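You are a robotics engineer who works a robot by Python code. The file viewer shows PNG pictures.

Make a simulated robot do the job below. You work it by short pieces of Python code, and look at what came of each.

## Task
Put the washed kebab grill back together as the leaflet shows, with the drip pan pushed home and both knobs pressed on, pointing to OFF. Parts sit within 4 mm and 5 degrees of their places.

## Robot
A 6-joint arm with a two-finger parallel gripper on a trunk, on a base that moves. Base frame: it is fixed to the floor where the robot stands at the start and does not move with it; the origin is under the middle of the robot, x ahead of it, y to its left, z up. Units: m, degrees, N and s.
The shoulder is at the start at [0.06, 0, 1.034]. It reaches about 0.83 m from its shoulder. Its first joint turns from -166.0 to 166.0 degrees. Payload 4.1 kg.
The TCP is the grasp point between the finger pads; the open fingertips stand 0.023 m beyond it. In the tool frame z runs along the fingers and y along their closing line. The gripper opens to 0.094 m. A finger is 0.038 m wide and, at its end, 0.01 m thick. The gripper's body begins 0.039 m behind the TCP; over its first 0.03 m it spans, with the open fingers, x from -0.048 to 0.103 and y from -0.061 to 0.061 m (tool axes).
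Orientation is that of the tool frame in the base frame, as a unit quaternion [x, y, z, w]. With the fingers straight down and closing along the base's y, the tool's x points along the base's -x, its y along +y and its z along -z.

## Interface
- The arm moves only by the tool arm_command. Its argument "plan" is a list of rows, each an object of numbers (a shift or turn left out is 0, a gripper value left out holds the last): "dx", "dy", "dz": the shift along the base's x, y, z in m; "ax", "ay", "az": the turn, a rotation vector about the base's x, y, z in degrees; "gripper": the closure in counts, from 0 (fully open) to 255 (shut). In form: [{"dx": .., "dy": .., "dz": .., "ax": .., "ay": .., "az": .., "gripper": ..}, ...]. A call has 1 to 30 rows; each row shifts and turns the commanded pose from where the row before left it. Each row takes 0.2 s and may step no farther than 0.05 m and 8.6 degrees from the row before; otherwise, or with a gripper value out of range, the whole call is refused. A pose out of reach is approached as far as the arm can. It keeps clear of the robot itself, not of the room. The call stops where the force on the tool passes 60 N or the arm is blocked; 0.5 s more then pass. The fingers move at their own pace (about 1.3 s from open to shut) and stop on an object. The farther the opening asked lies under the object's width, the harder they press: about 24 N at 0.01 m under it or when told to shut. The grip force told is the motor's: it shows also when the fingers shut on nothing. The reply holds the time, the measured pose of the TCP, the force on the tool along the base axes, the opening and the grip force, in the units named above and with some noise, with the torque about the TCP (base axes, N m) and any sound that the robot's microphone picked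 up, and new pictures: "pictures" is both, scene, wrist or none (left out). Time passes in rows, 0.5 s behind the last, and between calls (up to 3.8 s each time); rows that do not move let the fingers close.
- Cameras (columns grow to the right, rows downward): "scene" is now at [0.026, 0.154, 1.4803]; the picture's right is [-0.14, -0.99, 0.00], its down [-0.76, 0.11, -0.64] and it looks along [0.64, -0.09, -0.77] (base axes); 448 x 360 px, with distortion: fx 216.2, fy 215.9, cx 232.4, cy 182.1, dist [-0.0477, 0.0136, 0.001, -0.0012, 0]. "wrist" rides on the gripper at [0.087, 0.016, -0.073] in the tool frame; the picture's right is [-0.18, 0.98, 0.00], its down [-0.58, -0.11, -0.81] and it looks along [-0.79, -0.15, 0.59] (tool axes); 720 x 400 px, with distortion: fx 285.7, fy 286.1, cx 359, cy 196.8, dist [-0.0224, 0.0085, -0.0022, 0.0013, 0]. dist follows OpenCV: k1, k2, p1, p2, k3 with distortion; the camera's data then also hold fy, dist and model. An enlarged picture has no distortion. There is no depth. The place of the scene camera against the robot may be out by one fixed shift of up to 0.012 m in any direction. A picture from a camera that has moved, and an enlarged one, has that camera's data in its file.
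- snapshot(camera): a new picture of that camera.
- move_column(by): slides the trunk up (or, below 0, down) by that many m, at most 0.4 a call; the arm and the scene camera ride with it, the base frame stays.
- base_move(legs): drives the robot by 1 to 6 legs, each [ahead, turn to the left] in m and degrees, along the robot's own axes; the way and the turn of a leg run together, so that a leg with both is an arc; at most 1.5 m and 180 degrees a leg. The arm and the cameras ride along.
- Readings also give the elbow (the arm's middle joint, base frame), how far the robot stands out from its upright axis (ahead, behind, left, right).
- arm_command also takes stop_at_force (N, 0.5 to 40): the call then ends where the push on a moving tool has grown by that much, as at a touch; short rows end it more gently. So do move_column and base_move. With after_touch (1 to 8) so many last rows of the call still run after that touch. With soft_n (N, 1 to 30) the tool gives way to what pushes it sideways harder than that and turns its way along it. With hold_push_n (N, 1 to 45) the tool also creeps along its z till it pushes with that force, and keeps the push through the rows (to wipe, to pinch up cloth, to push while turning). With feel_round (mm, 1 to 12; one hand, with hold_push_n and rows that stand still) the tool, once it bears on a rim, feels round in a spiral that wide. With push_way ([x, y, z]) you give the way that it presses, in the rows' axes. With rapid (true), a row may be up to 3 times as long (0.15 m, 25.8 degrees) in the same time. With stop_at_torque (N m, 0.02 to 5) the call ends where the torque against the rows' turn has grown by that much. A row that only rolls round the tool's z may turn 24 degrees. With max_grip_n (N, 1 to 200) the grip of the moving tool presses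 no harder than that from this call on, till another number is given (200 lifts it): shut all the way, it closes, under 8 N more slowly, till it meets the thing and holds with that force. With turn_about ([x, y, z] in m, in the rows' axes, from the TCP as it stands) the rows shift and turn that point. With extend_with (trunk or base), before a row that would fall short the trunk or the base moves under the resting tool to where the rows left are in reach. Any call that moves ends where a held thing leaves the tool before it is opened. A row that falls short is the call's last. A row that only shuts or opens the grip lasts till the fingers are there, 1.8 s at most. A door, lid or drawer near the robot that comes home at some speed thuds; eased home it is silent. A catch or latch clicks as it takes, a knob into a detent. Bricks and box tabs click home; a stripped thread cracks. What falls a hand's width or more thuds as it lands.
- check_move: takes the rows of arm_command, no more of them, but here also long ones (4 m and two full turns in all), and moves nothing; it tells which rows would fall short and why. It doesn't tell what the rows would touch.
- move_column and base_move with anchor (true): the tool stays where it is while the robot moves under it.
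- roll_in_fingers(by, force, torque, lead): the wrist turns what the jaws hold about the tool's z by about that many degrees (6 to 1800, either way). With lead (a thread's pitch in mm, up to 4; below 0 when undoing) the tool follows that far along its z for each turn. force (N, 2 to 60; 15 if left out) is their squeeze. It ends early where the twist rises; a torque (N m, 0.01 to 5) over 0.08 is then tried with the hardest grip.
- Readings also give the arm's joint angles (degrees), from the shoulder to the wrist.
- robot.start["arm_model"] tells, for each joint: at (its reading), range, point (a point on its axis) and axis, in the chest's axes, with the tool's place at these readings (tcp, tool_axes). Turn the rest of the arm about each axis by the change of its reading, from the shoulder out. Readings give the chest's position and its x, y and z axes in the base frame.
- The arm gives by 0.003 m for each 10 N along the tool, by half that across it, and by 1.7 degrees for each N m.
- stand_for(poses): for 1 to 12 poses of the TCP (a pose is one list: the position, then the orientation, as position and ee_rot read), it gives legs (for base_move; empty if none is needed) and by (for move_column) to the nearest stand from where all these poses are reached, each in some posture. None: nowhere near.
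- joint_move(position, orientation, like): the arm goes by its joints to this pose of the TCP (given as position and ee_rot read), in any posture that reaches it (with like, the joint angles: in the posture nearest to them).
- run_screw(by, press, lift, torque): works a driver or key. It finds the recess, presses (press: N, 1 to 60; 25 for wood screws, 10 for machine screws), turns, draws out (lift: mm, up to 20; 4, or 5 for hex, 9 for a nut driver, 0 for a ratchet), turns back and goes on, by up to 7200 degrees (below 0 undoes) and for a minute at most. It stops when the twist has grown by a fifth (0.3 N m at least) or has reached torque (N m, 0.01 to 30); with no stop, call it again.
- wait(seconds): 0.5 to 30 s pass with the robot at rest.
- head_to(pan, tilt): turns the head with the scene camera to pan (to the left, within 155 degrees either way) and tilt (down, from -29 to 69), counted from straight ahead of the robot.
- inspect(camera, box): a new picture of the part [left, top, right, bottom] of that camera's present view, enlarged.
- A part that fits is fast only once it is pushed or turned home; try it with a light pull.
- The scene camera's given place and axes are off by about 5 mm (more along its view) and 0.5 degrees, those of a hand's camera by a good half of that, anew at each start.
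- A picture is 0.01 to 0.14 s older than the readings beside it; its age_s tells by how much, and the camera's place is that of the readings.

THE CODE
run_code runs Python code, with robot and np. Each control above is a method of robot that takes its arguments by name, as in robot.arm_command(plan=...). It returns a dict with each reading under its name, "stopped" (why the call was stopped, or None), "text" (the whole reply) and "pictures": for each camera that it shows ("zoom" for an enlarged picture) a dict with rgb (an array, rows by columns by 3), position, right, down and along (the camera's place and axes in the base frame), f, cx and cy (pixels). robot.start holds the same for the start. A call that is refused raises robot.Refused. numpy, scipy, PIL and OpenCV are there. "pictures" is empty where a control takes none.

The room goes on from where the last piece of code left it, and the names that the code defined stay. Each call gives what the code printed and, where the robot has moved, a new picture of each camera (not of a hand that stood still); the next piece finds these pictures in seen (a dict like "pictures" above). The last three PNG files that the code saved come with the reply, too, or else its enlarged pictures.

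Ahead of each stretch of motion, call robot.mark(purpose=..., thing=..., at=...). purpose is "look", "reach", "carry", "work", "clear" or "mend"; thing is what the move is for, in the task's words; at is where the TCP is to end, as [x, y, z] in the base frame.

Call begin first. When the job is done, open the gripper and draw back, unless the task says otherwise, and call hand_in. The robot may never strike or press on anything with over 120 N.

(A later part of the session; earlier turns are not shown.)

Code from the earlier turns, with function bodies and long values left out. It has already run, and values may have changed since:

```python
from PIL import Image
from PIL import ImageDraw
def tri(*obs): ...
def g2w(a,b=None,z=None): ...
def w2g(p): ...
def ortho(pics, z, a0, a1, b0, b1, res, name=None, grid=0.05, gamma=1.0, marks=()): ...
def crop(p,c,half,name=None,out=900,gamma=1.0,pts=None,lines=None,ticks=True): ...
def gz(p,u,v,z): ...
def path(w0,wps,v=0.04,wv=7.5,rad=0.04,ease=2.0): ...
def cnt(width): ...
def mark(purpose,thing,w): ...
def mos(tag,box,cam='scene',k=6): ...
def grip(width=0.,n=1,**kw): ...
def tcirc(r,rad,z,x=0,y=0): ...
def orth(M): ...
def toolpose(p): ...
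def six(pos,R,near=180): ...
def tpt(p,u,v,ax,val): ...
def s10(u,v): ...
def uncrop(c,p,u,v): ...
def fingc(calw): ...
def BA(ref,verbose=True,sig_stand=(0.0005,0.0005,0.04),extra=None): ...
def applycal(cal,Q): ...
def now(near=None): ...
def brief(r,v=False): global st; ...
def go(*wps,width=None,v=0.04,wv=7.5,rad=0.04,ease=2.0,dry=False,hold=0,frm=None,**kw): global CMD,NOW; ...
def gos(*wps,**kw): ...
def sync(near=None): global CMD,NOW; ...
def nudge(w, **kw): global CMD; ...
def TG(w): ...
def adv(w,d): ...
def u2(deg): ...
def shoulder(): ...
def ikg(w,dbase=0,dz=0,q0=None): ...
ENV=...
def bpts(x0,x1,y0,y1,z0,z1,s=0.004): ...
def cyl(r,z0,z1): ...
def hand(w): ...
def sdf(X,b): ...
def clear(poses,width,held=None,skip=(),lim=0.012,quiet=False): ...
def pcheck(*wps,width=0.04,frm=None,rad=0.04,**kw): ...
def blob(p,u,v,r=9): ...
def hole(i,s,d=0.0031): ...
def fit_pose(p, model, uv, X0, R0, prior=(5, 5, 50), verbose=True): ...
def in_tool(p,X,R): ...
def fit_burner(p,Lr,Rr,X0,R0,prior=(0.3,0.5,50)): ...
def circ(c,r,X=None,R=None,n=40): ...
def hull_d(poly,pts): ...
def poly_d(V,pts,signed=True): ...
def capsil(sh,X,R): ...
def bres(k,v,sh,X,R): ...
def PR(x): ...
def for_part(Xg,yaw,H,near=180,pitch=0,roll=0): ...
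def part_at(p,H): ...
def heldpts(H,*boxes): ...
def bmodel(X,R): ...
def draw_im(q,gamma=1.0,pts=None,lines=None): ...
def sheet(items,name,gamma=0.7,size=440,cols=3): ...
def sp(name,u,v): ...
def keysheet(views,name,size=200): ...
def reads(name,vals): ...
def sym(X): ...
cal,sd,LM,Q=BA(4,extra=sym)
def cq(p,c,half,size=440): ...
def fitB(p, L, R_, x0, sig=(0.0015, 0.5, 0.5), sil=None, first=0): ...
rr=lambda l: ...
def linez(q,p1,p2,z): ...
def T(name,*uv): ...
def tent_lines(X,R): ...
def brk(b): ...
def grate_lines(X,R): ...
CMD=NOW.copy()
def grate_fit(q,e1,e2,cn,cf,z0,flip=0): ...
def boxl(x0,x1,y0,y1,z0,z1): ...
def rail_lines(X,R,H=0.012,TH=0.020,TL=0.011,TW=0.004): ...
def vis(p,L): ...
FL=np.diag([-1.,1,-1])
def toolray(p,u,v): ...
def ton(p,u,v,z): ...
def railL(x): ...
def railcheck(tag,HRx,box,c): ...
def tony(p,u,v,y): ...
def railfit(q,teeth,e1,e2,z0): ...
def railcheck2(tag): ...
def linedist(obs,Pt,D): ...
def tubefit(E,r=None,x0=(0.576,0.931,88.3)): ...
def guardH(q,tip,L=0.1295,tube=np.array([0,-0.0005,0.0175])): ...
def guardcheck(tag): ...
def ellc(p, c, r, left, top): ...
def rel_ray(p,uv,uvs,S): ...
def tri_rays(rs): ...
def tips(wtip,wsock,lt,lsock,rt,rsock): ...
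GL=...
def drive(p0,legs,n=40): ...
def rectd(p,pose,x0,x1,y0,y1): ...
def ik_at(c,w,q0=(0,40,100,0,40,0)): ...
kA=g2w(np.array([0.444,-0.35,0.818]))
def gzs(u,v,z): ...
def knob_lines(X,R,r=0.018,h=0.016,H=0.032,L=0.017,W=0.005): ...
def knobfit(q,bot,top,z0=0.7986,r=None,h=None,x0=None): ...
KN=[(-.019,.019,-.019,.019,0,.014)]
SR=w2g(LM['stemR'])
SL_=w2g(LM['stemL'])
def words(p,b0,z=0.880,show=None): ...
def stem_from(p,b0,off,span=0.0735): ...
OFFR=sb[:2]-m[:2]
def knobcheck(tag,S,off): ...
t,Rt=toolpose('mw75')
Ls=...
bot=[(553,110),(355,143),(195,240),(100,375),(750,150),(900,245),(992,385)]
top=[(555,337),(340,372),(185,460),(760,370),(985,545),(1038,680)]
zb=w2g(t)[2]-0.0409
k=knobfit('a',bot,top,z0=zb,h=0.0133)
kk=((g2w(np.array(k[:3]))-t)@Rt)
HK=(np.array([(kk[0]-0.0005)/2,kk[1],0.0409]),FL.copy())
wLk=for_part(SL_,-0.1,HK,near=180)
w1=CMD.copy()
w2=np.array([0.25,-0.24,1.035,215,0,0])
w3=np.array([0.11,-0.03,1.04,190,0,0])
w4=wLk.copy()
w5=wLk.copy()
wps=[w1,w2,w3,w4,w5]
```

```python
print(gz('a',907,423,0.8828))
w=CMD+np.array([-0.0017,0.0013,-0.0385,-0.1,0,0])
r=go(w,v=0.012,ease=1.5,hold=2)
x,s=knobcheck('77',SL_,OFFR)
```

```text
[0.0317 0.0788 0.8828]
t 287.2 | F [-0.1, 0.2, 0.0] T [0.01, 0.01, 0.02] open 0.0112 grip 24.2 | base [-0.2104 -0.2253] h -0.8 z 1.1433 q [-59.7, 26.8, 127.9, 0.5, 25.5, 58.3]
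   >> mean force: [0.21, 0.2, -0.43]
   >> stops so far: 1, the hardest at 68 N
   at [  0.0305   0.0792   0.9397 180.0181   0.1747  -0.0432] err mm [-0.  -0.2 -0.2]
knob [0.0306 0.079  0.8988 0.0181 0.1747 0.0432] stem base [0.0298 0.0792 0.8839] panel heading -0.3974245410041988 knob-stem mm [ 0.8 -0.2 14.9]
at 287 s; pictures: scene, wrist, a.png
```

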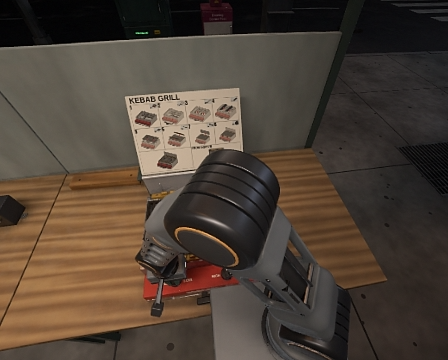

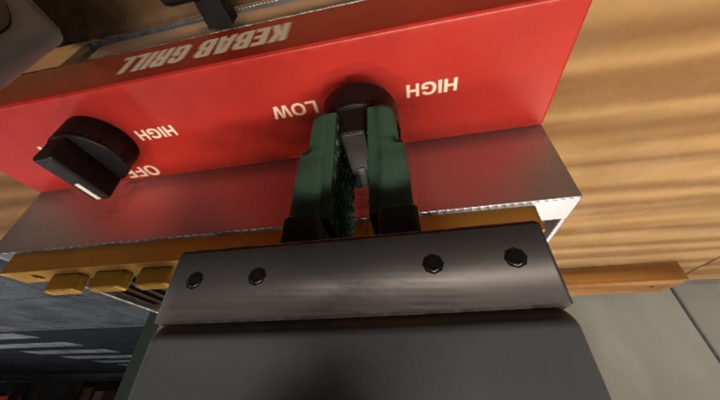

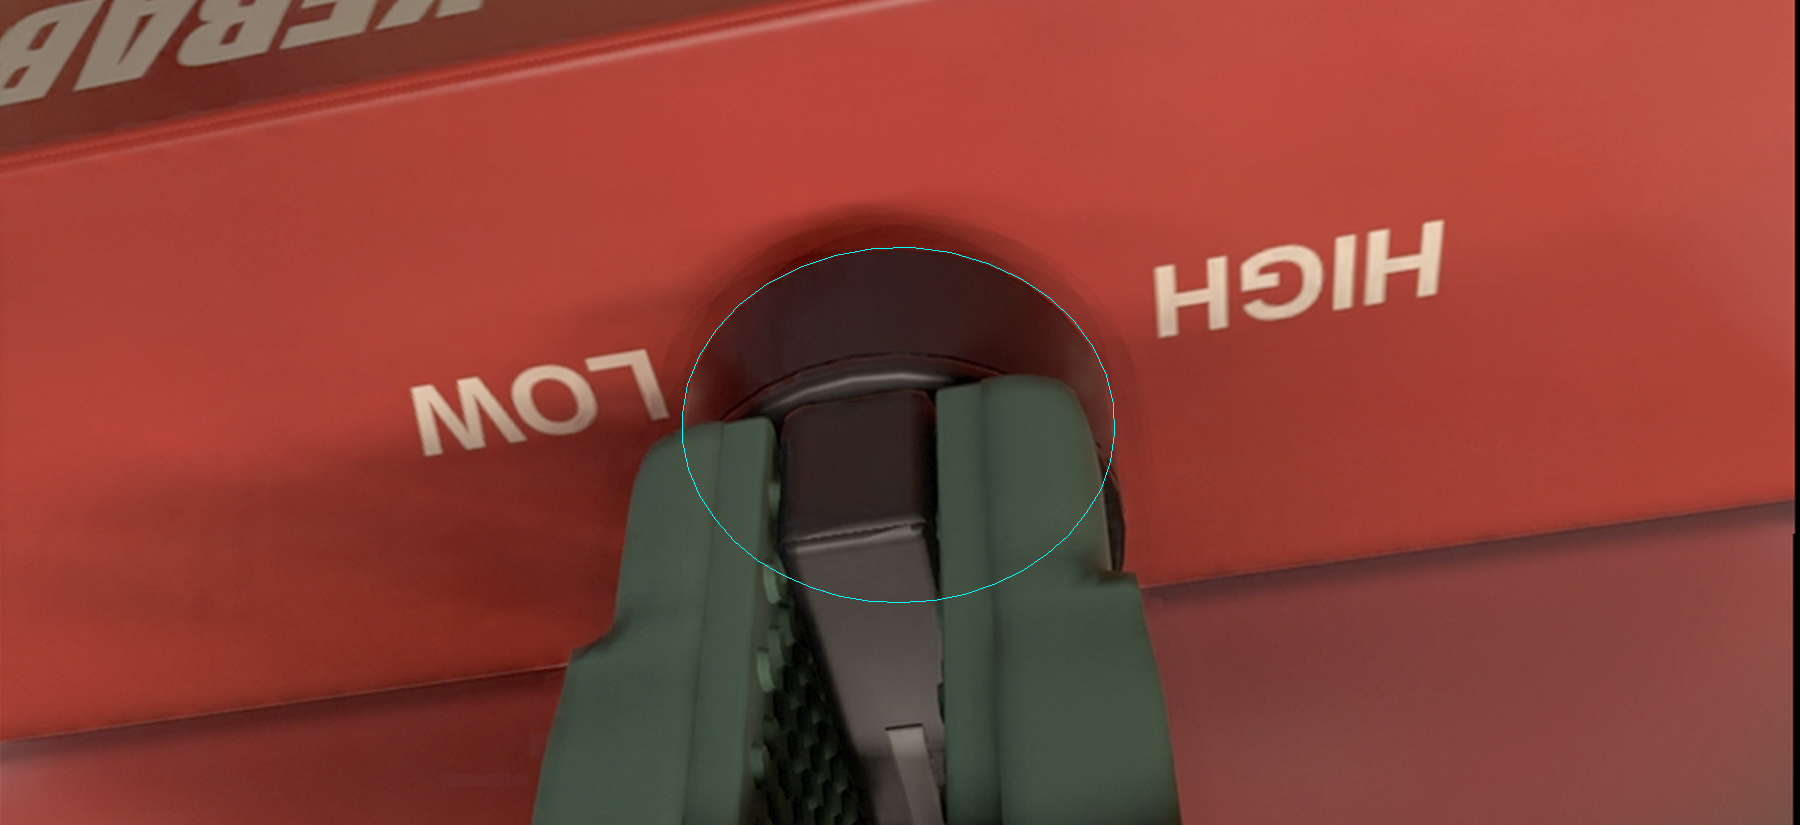

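```python
wp=wLk.copy(); wp[2]=0.9255
mark('work','knob',wp)
w=CMD+np.array([-0.0007,0.0002,-0.0012,-0.25,0,0]); w2=w.copy(); w2[2]-=0.015
r=go(w,w2,v=0.002,ease=0,rad=0.0005,stop_at_force=8)
x,s=knobcheck('78',SL_,OFFR)
```

```text
t 289.3 | F [-0.3, 1.0, 6.9] T [-0.02, -0.01, -0.03] open 0.0112 grip 24.7 | base [-0.2104 -0.2253] h -0.8 z 1.1435 q [-59.9, 29.0, 127.8, 0.3, 23.2, 59.2]
   >> heard: snap
   >> stops so far: 1, the hardest at 68 N
   at [  0.0299   0.0801   0.9277 179.5186   0.1453  -0.0577] err mm [0.1 0.5 4. ]
knob [ 0.03    0.0799  0.8868 -0.4814  0.1453  0.0577] stem base [0.0332 0.0802 0.8827] panel heading 0.8601518105545409 knob-stem mm [-3.1 -0.3  4.1]
at 289 s; pictures: scene, wrist, a.png
```

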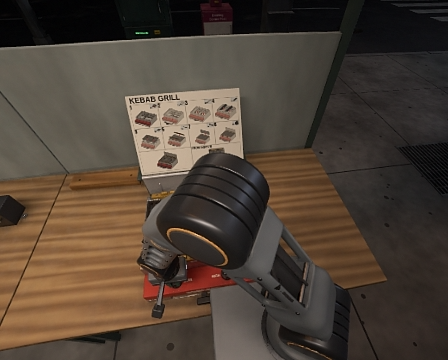

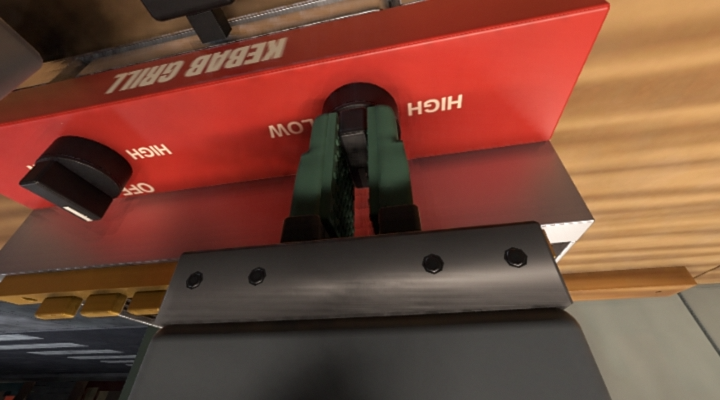

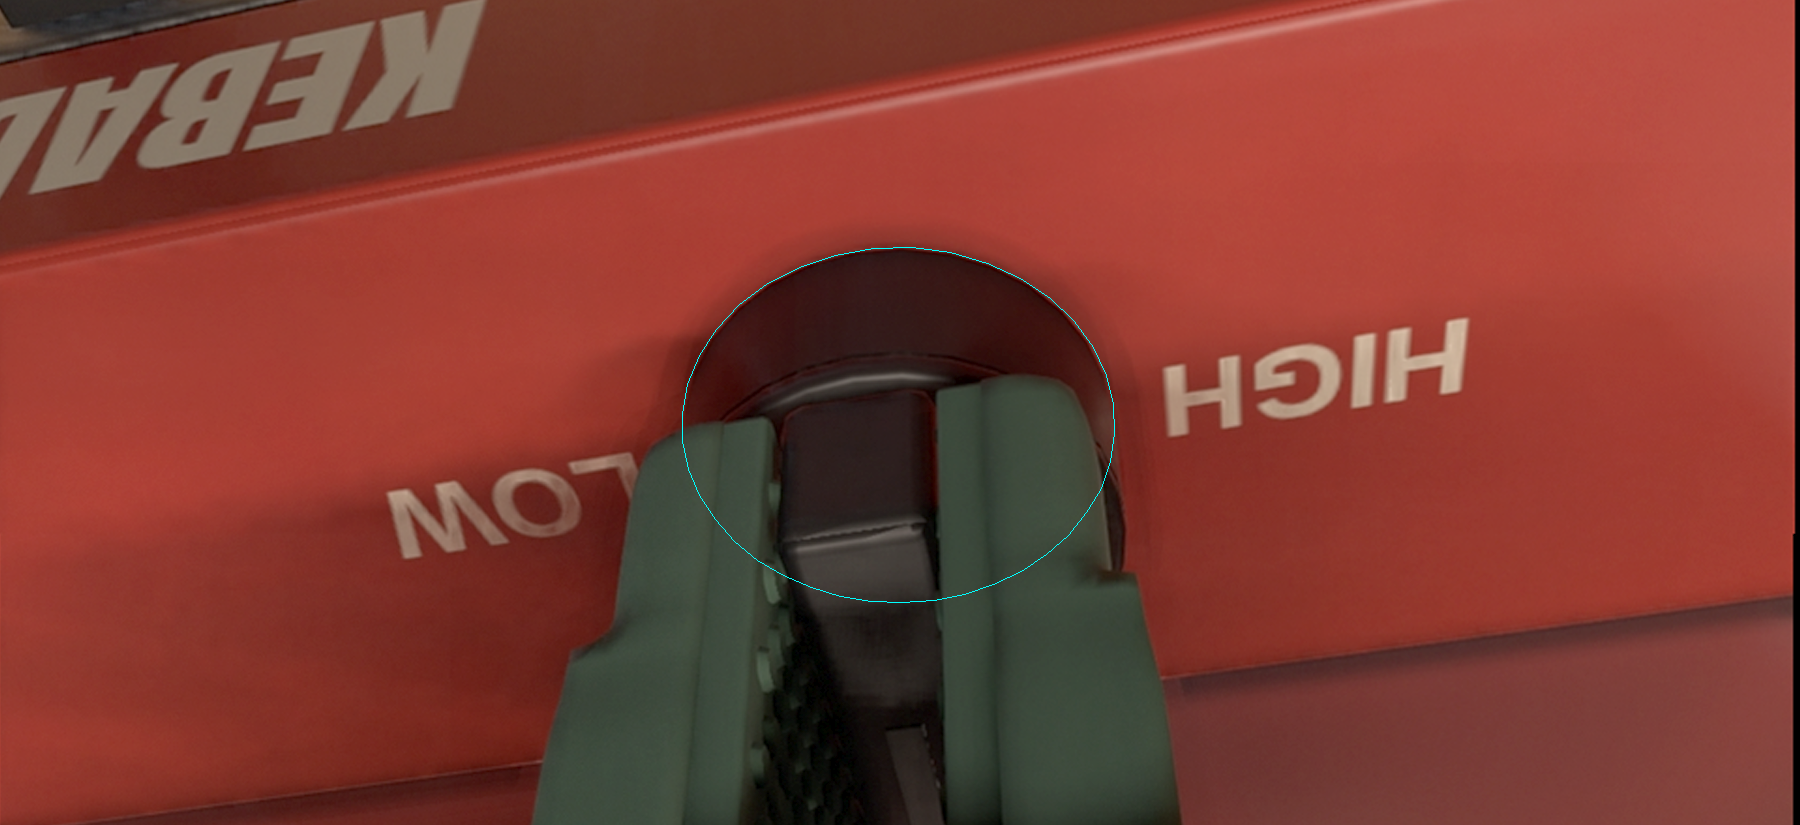

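```python
r=robot.arm_command(plan=[dict(dz=-0.0015),dict(dz=-0.0015),dict(dx=0.),dict(dx=0.)]); brief(r); print(now(180))
r=robot.arm_command(plan=[dict(dz=0.002),dict(dz=0.002),dict(dz=0.002),dict(dx=0.),dict(dx=0.),dict(dx=0.)]); brief(r); print(now(180))
```

```text
t 290.2 | F [-1.5, 0.4, 15.2] T [-0.07, 0.05, -0.04] open 0.0112 grip 23.4 | base [-0.2104 -0.2253] h -0.8 z 1.1434 q [-59.9, 29.1, 127.7, 0.3, 23.2, 59.2]
   >> mean force: [-0.85, 0.64, 14.72]
   >> stops so far: 1, the hardest at 68 N
[  0.03     0.08     0.9277 179.5091   0.1197  -0.0827]
t 291.5 | F [-0.3, 2.7, 0.5] T [0.08, -0.01, 0.0] open 0.0112 grip 23.6 | base [-0.2104 -0.2253] h -0.8 z 1.1433 q [-59.9, 28.9, 127.8, 0.3, 23.1, 59.2]
   >> mean force: [0.04, 2.36, 0.31]
   >> stops so far: 1, the hardest at 68 N
[  0.0299   0.08     0.9277 179.5136   0.1325  -0.0827]
at 292 s; pictures: scene, wrist
```

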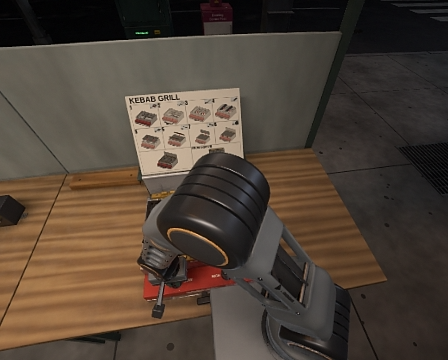

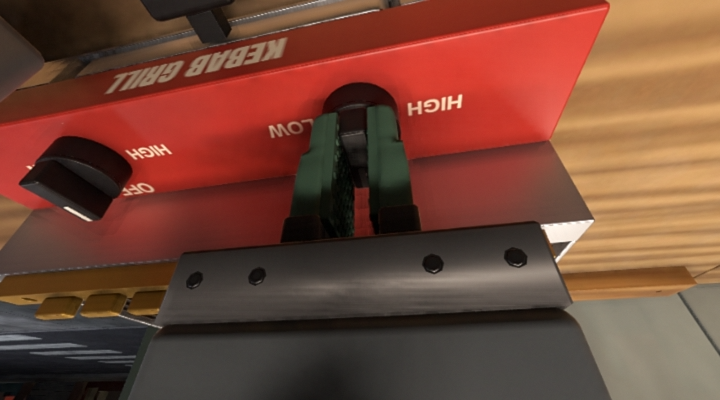

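```python
r=robot.arm_command(plan=[dict(dz=0.0015),dict(dx=0.),dict(dx=0.),dict(dx=0.)]); brief(r); print(now(180))
```

```text
t 292.4 | F [-0.4, 2.8, -5.3] T [0.06, -0.01, 0.0] open 0.0112 grip 24.1 | base [-0.2104 -0.2253] h -0.8 z 1.1438 q [-59.9, 28.9, 127.9, 0.3, 23.1, 59.2]
   >> mean force: [0.26, 3.52, -5.48]
   >> stops so far: 1, the hardest at 68 N
[  0.0299   0.08     0.9277 179.513    0.1376  -0.0738]
at 292 s; pictures: scene, wrist
```

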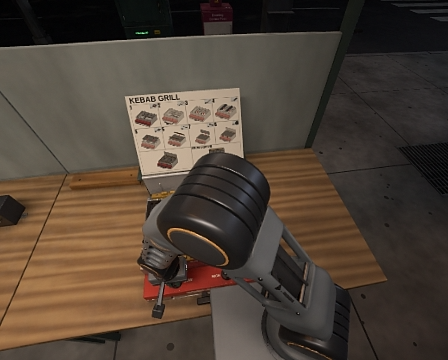

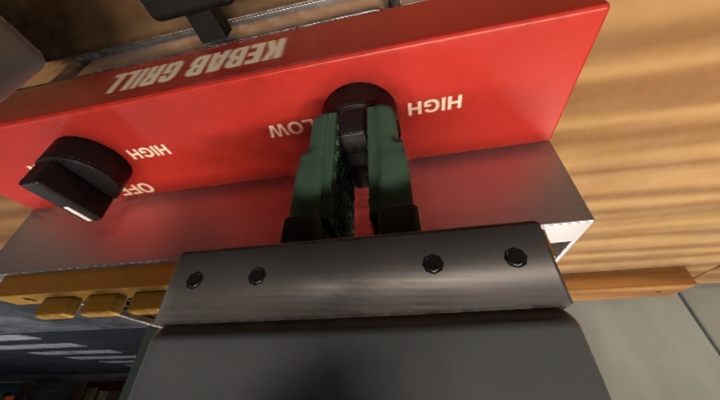

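```python
sync(180)
ENV['knobL']=(0.013,0.051,0.059,0.097,0.88,0.914); ENV.pop('stemL',None)
w1=CMD.copy(); w1[2]=1.04; w2=np.array([0.16,-0.08,1.10,180,0,0]); w3=np.array([0.22,-0.30,1.12,180,0,0])
wps=[w1,w2,w3]
c=pcheck(*wps,width=0.06,rad=0.06,lim=0.03,skip=('knobL',))
if go(*wps,dry=True,rad=0.06) and c>0.008:
    mark('clear','knob',w3)
    grip(0.04)
    r=go(*wps,width=lambda u:0.04+0.054*min(1,max(0,(u-0.2)/0.5)),rad=0.06,v=0.033,ease=2.5,hold=2)
    mos('m80',[110,130,290,320],'scene')
    crop('m80',g2w(np.array([0.17,-0.0,0.93])),(420,440),'c',1700,gamma=0.7,pts=[LM[k] for k in ('pinFL','pinFR','pinBL','pinBR','stemL','stemR','rimFL','rimFR','rimBL','rimBR','redFL','redFR')],lines=GL)
```

```text
clearance mm: [('finger', 'frontwall', np.float64(19.7), [0.03, 0.08, 0.936]), ('finger', 'railF', np.float64(21.7), [0.03, 0.08, 0.936]), ('body', 'railF', np.float64(23.6), [0.03, 0.08, 0.936])]
16 rows; every row is in reach
t 294.2 | F [0.7, -0.5, 0.6] T [0.03, -0.02, 0.03] open 0.0399 grip 0.1 | base [-0.2104 -0.2253] h -0.8 z 1.1438 q [-60.0, 29.0, 127.7, 0.2, 23.3, 59.3]
   >> mean force: [0.1, 0.19, 0.15]
   >> stops so far: 1, the hardest at 68 N
t 298.5 | F [-0.2, -0.1, 0.4] T [-0.03, -0.02, 0.0] open 0.0934 grip 0.1 | base [-0.2104 -0.2253] h -0.8 z 1.1438 q [11.3, 7.0, 115.6, 0.1, 57.1, -12.1]
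   >> mean force: [-0.19, -0.48, 0.15]
   >> stops so far: 1, the hardest at 68 N
   at [  0.2205  -0.2998   1.1205 179.8625  -0.3576   0.0094] err mm [0.5 0.2 0.5]
at 299 s; pictures: scene, wrist, c.png
```

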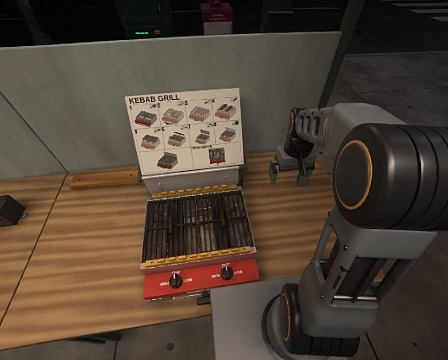

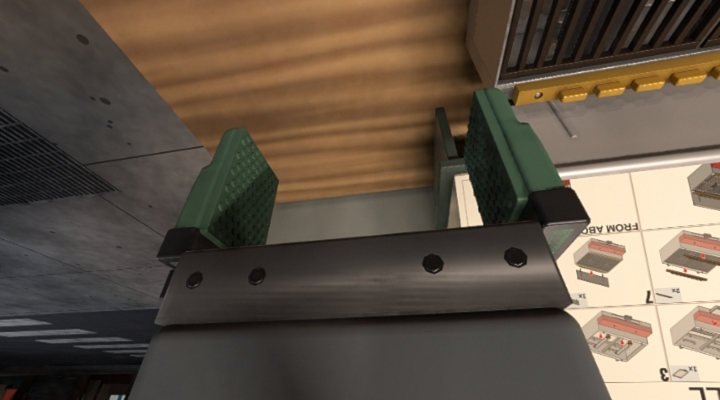

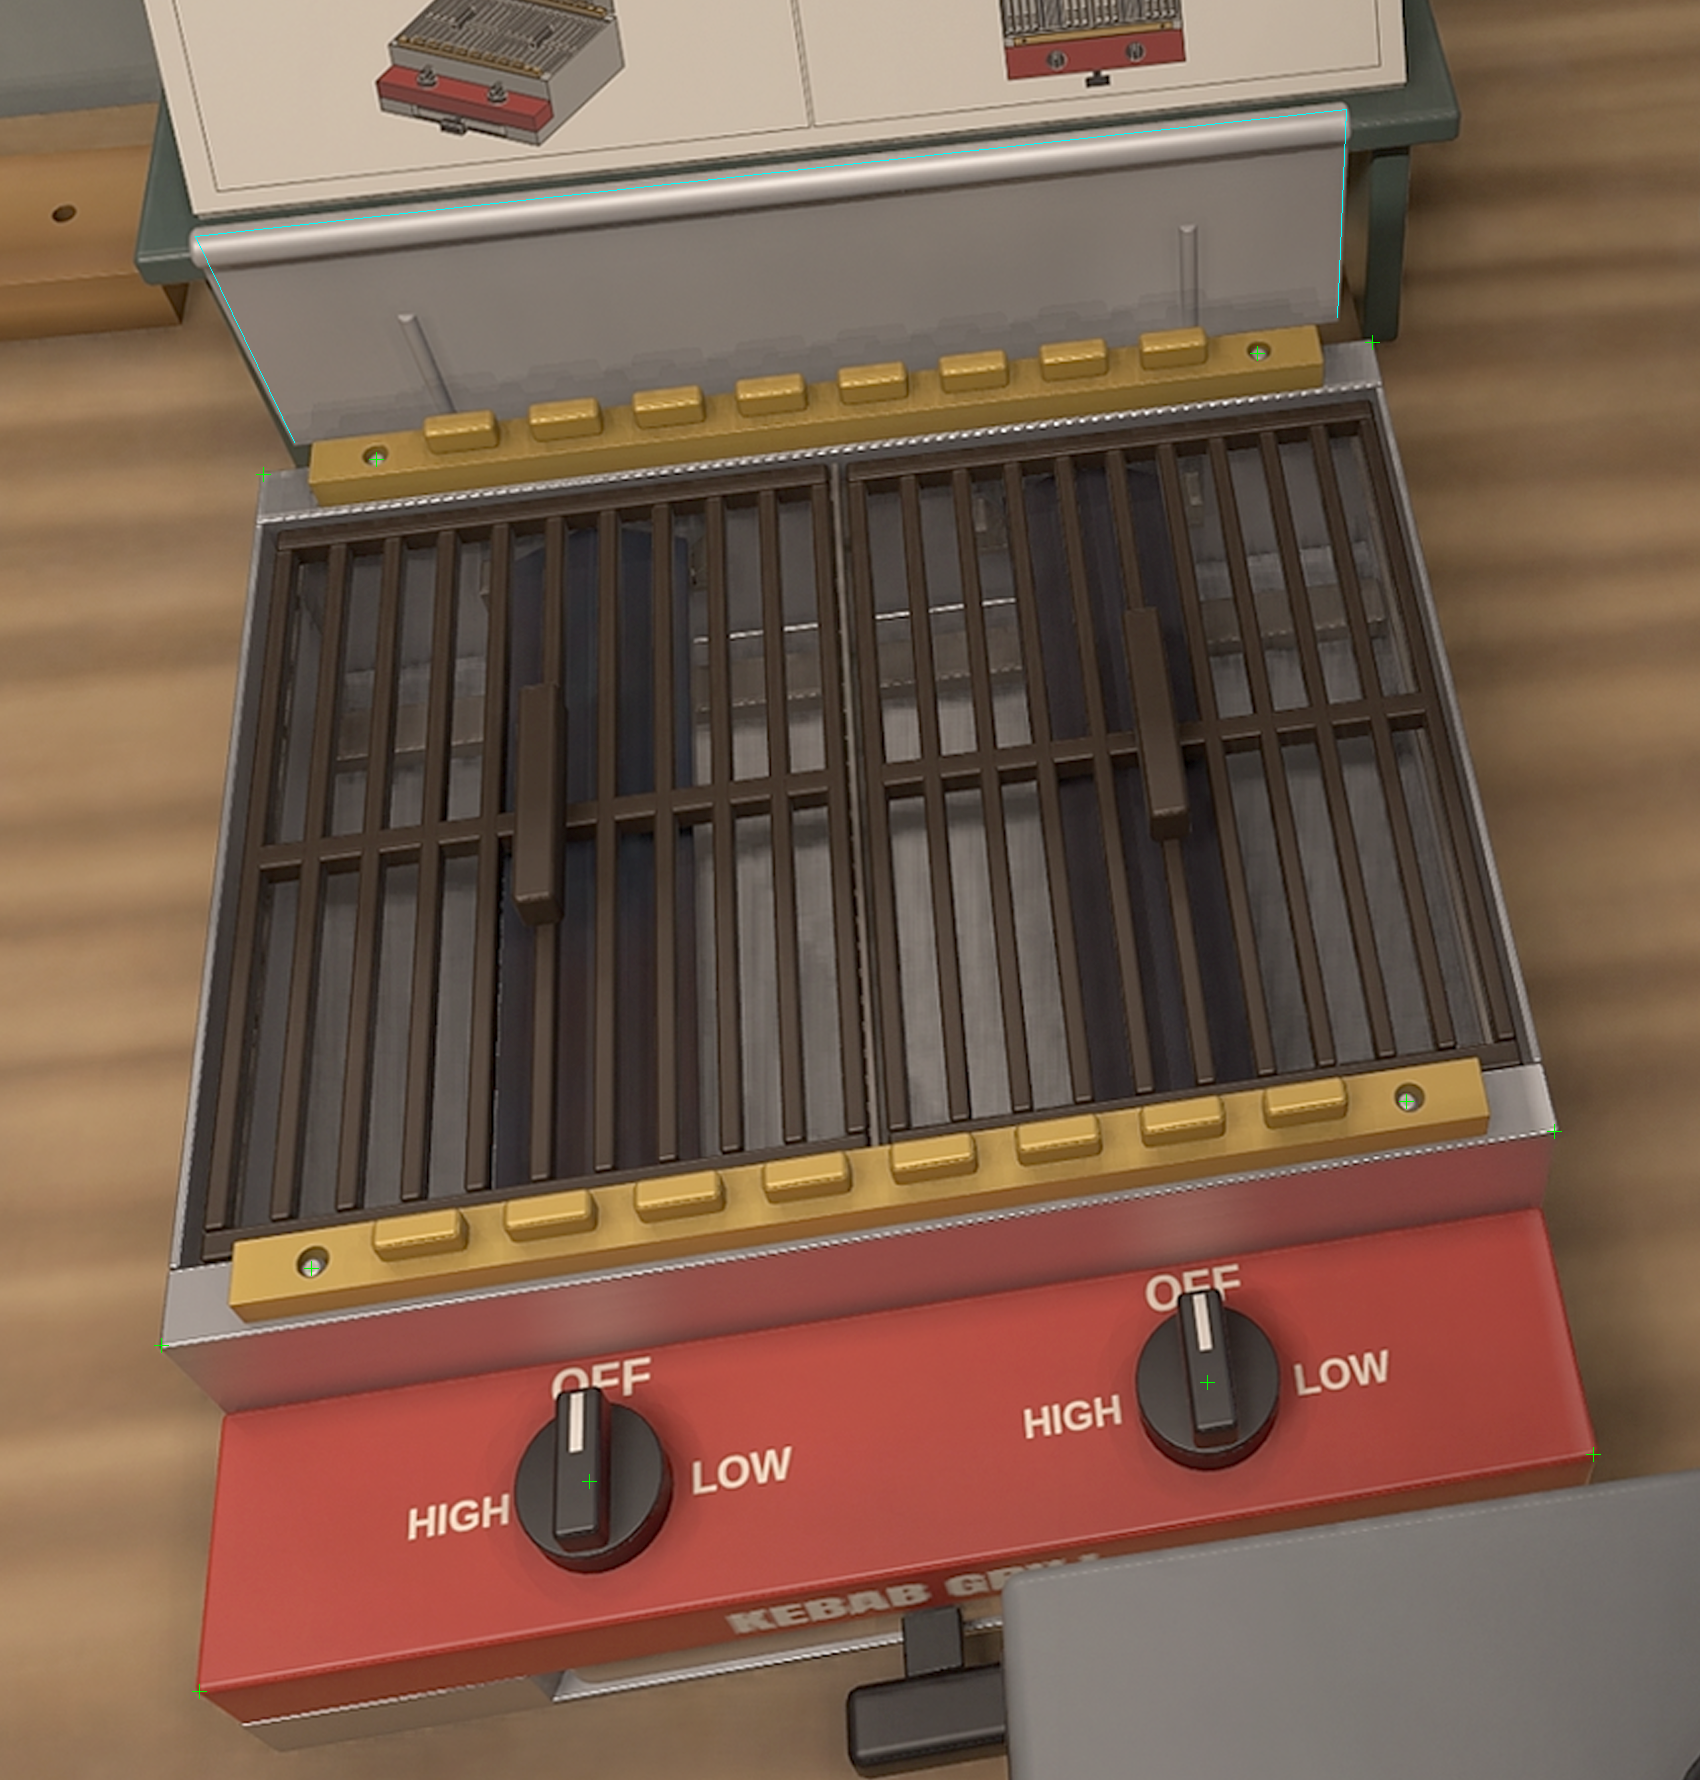

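```python
for n,(p1,p2) in dict(L=((575.5,1451),(577,1393)),R=((1204.5,1350),(1201,1295))).items(): print('knob',n,linez('c',p1,p2,0.9125))
mos('mw80',[500,60,720,200],'wrist',4)
q=crop('mw80',g2w(np.array([0.353,-0.09,0.99])),(430,260),'a',1500,gamma=0.7,lines=GL+[g2w(np.array([[0.3532,-0.1226,0.933],[0.3532,-0.1226,0.993]]))],pts=[LM['pinBR']])
print('tube L',gz('c',197,246,1.0329),'tube R',gz('c',1345,120,1.0329))
ortho(['m80'],0.9285,0.06,0.36,-0.2,0.2,0.00025,name='b',grid=None,gamma=0.7,marks=[(0.2062+da,b0+db) for b0 in (0.0866,-0.0914) for da in (-.1145,.1145) for db in (-.0852,.0852)])
H_=g2w(np.array([-0.025,-0.002,0.838]))
sheet([(k,H_,70,[H_],None) for k in ('m10','m14','m73','m80')],'d',cols=4,size=450)
```

```text
knob L (array([0.0352, 0.0781, 0.9125]), array([0.0494, 0.078 , 0.9125]), -0.76)
knob R (array([ 0.0349, -0.0817,  0.9125]), array([ 0.0488, -0.0828,  0.9125]), -4.41)
tube L [0.3498 0.1662 1.0329] tube R [ 0.3488 -0.1715  1.0329]
at 299 s; pictures: a.png, b.png, d.png
```

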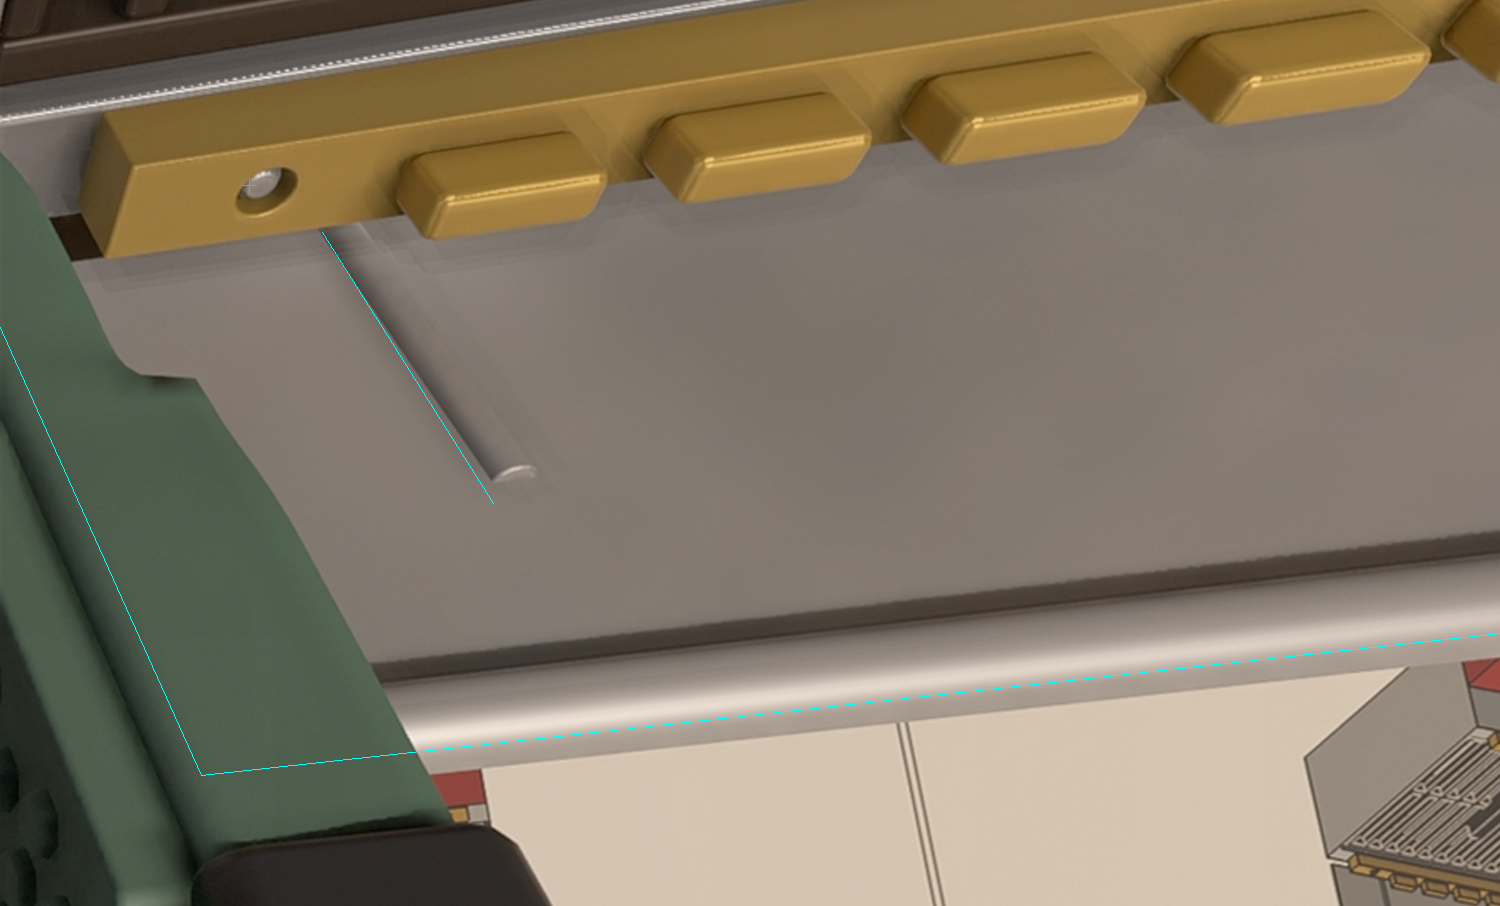

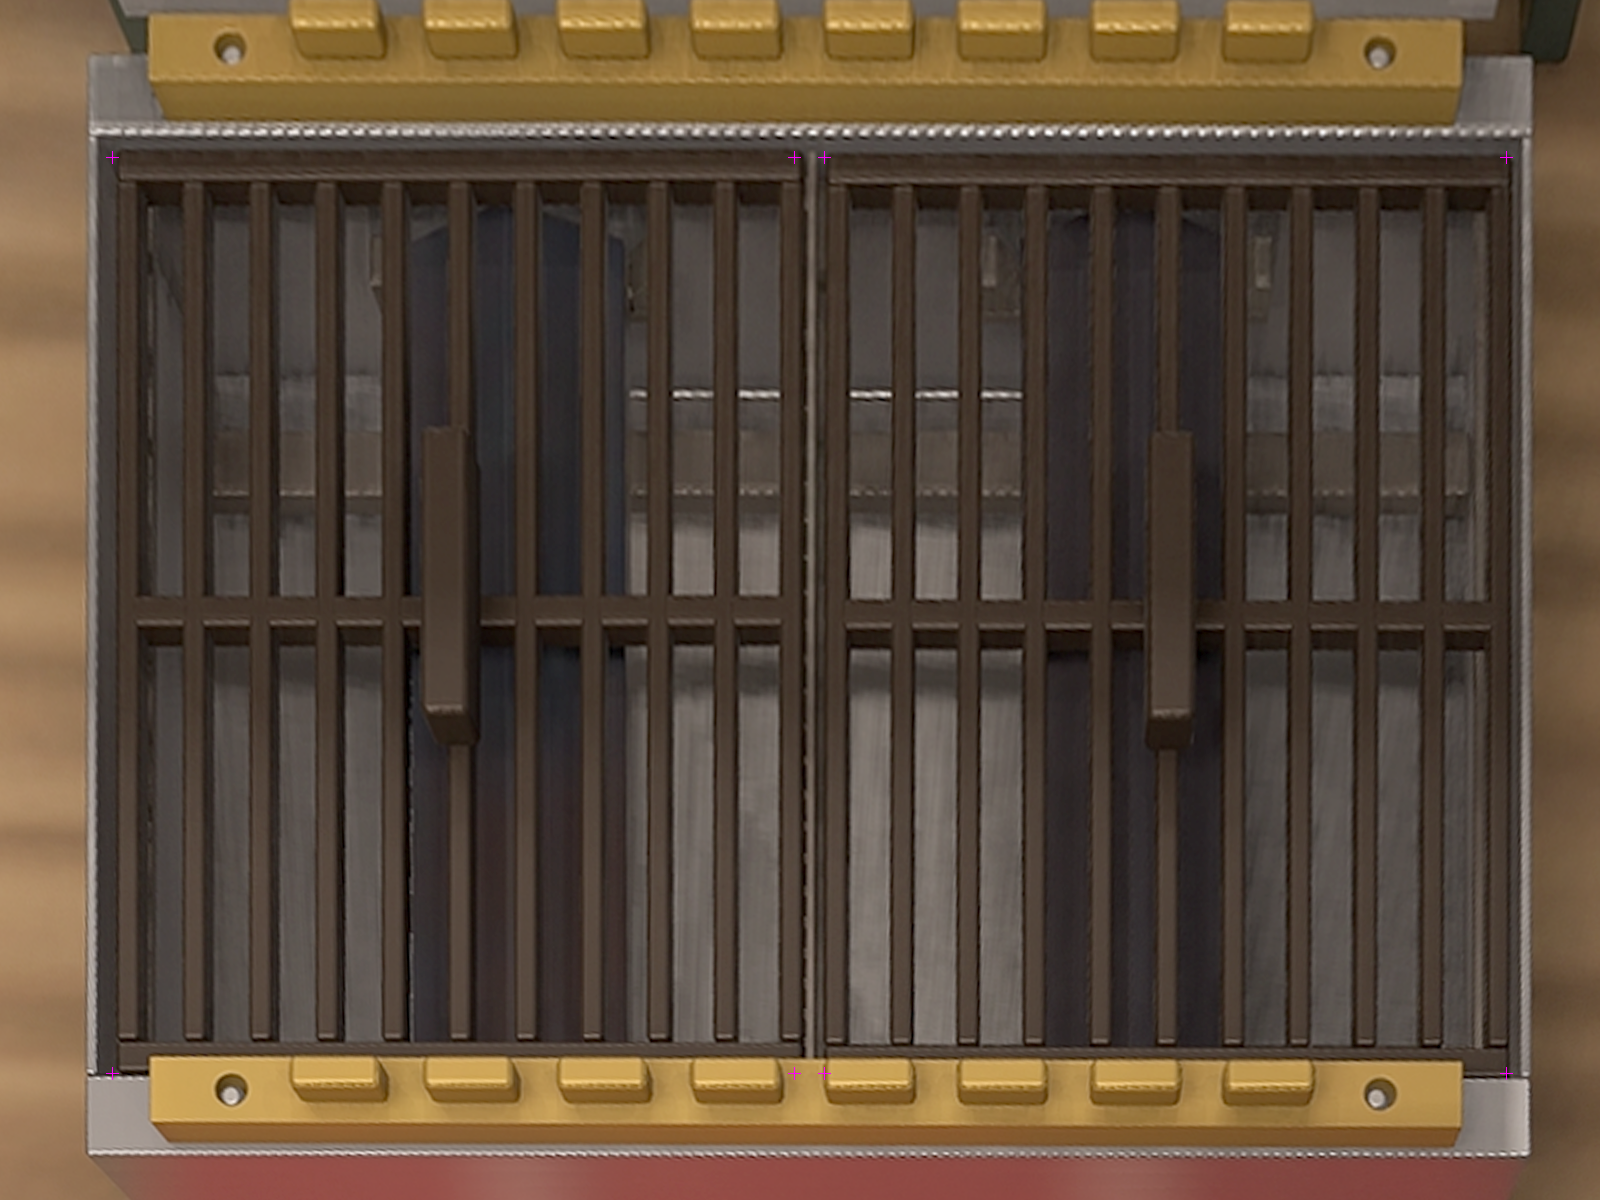

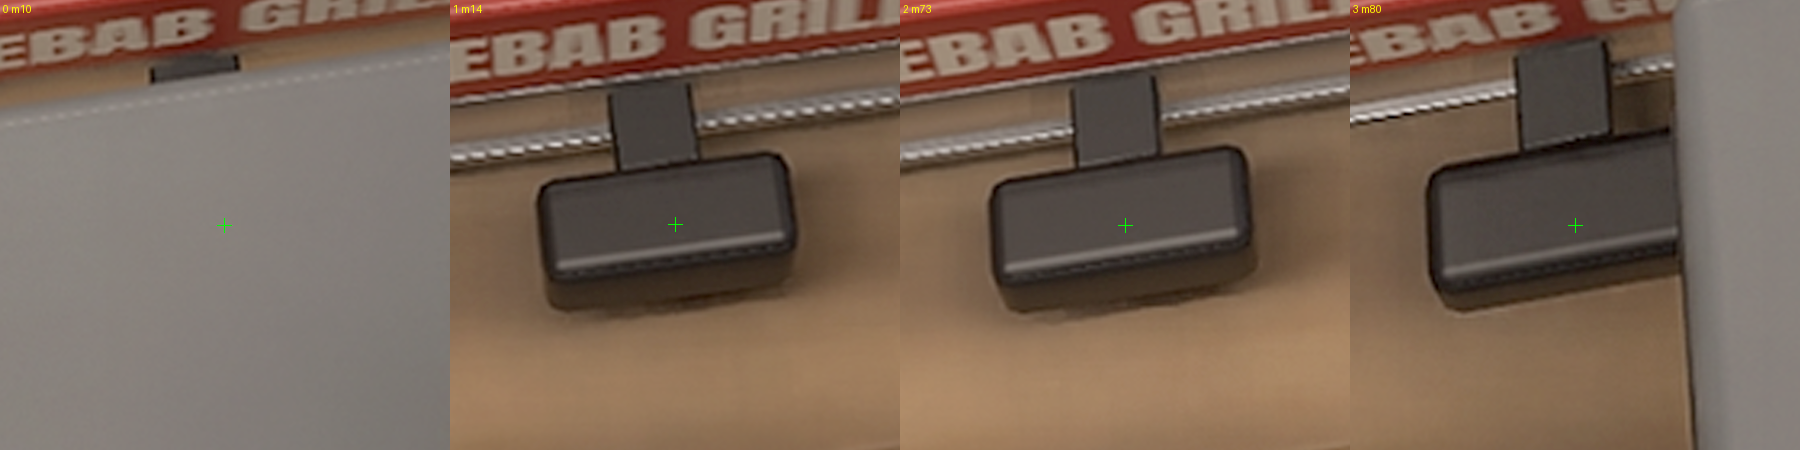

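```python
def mark_angle(p,S,z=0.9125,res=0.00005):
    I=ortho([p],z,S[0]-0.022,S[0]+0.022,S[1]-0.012,S[1]+0.012,res,grid=0); g=I.astype(float).mean(2)
    a=S[0]+0.022-np.arange(g.shape[0])*res; b=S[1]+0.012-np.arange(g.shape[1])*res
    rows=np.where((a>S[0]+0.005)&(a<S[0]+0.0145))[0]; cols=np.abs(b-S[1])<0.004
    m=np.clip(g[rows][:,cols]-0.5*(g[rows][:,cols].max()+g[rows][:,cols].min()),0,None); cb=(m*b[cols]).sum(1)/m.sum(1)
    return np.degrees(np.arctan(np.polyfit(a[rows],cb,1)[0])),I
ims=[]
for i in range(2):
    mos('m81%d'%i,[160,255,240,300],'scene')
for p,S in (('m80',SL_),('m810',SL_),('m811',SL_),('m80',SR),('m810',SR),('m811',SR),('m73',SR)):
    an,I=mark_angle(p,S); print(p,S[1].round(3),round(an,2)); 
    if p in('m810','m73'): ims.append((255*(I[:880,:480]/255.)**0.5).astype(np.uint8))
im=Image.fromarray(np.hstack(ims)); d=ImageDraw.Draw(im)
for i in range(3):
    for dx in (-110,110): d.line([(480*i+240+dx,0),(480*i+240+dx,880)],fill=(0,255,255))
im.save('b.png')
# guard tube: wrist + scene, both tied to the right back pin
def relp(p,uv,uvs,S): return rel_ray(p,uv,uvs,S)
Ew=[('a',900,724,1),('a',1400,670,1),('a',900,622,-1),('a',1400,568,-1)]
print('pin offset in wrist',gz('a',262,184,0.944)-w2g(LM['pinBR']))
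print('rod top',w2g(tri_rays([relp('a',(515,474),(262,184),LM['pinBR']),relp('c',(1188,228),(1258,353),LM['pinBR'])])[0]))
print('rod top L', w2g(tri(('c',406,317),(crop('m65',g2w(np.array([0.33,-0.05,0.96])),(380,220),None,1800),341,458))[0]))
o=crop('mw66',(1080,400),(1100,420),None,1800)
X,e=tri_rays([rel_ray(o,(486,517),(613,404),LM['pinBR']),rel_ray('c',(1345,120),(1258,353),LM['pinBR'])]); print('tube end',w2g(X),e*1000)
X,e=tri_rays([rel_ray(o,(553,349),(613,404),LM['pinBR']),rel_ray('c',(1337,319),(1258,353),LM['pinBR'])]); print('plate corner',w2g(X),e*1000)
```

```text
m80 0.078 -0.35
m810 0.078 -0.67
m811 0.078 -0.7
m80 -0.082 -0.57
m810 -0.082 -0.32
m811 -0.082 -0.32
m73 -0.082 -0.06
pin offset in wrist [ 0.      0.0016 -0.    ]
rod top [ 0.3489 -0.1226  0.9917]
rod top L [0.3496 0.1174 0.9912]
tube end [ 0.3492 -0.1716  1.0324] [0.2641 0.2641]
plate corner [ 0.3529 -0.1725  0.9313] [0.5713 0.5713]
at 299 s; pictures: b.png
```

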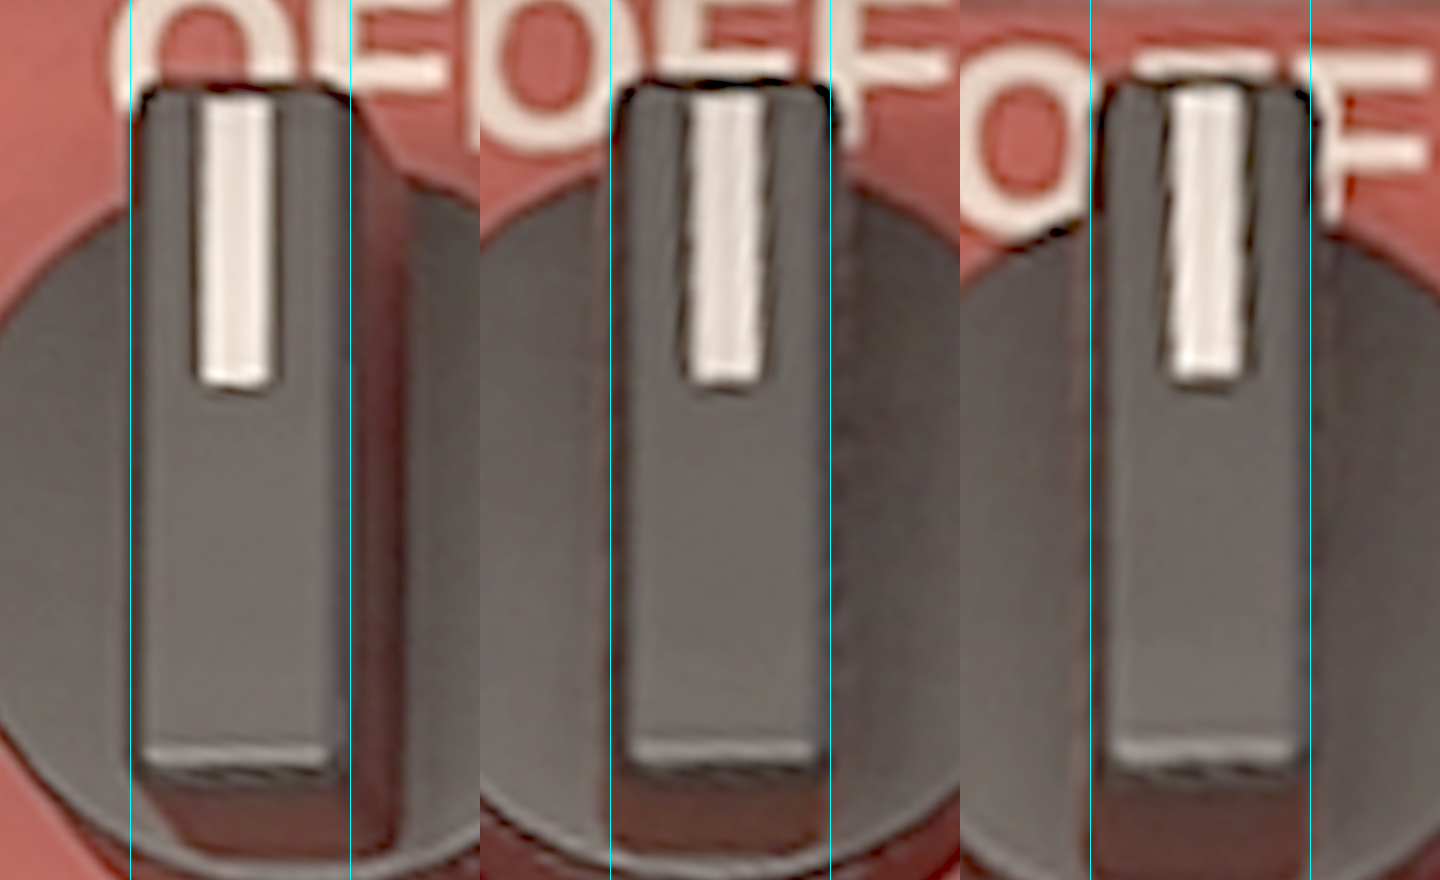

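Request:
hand_in()

```text
Handed in.
```

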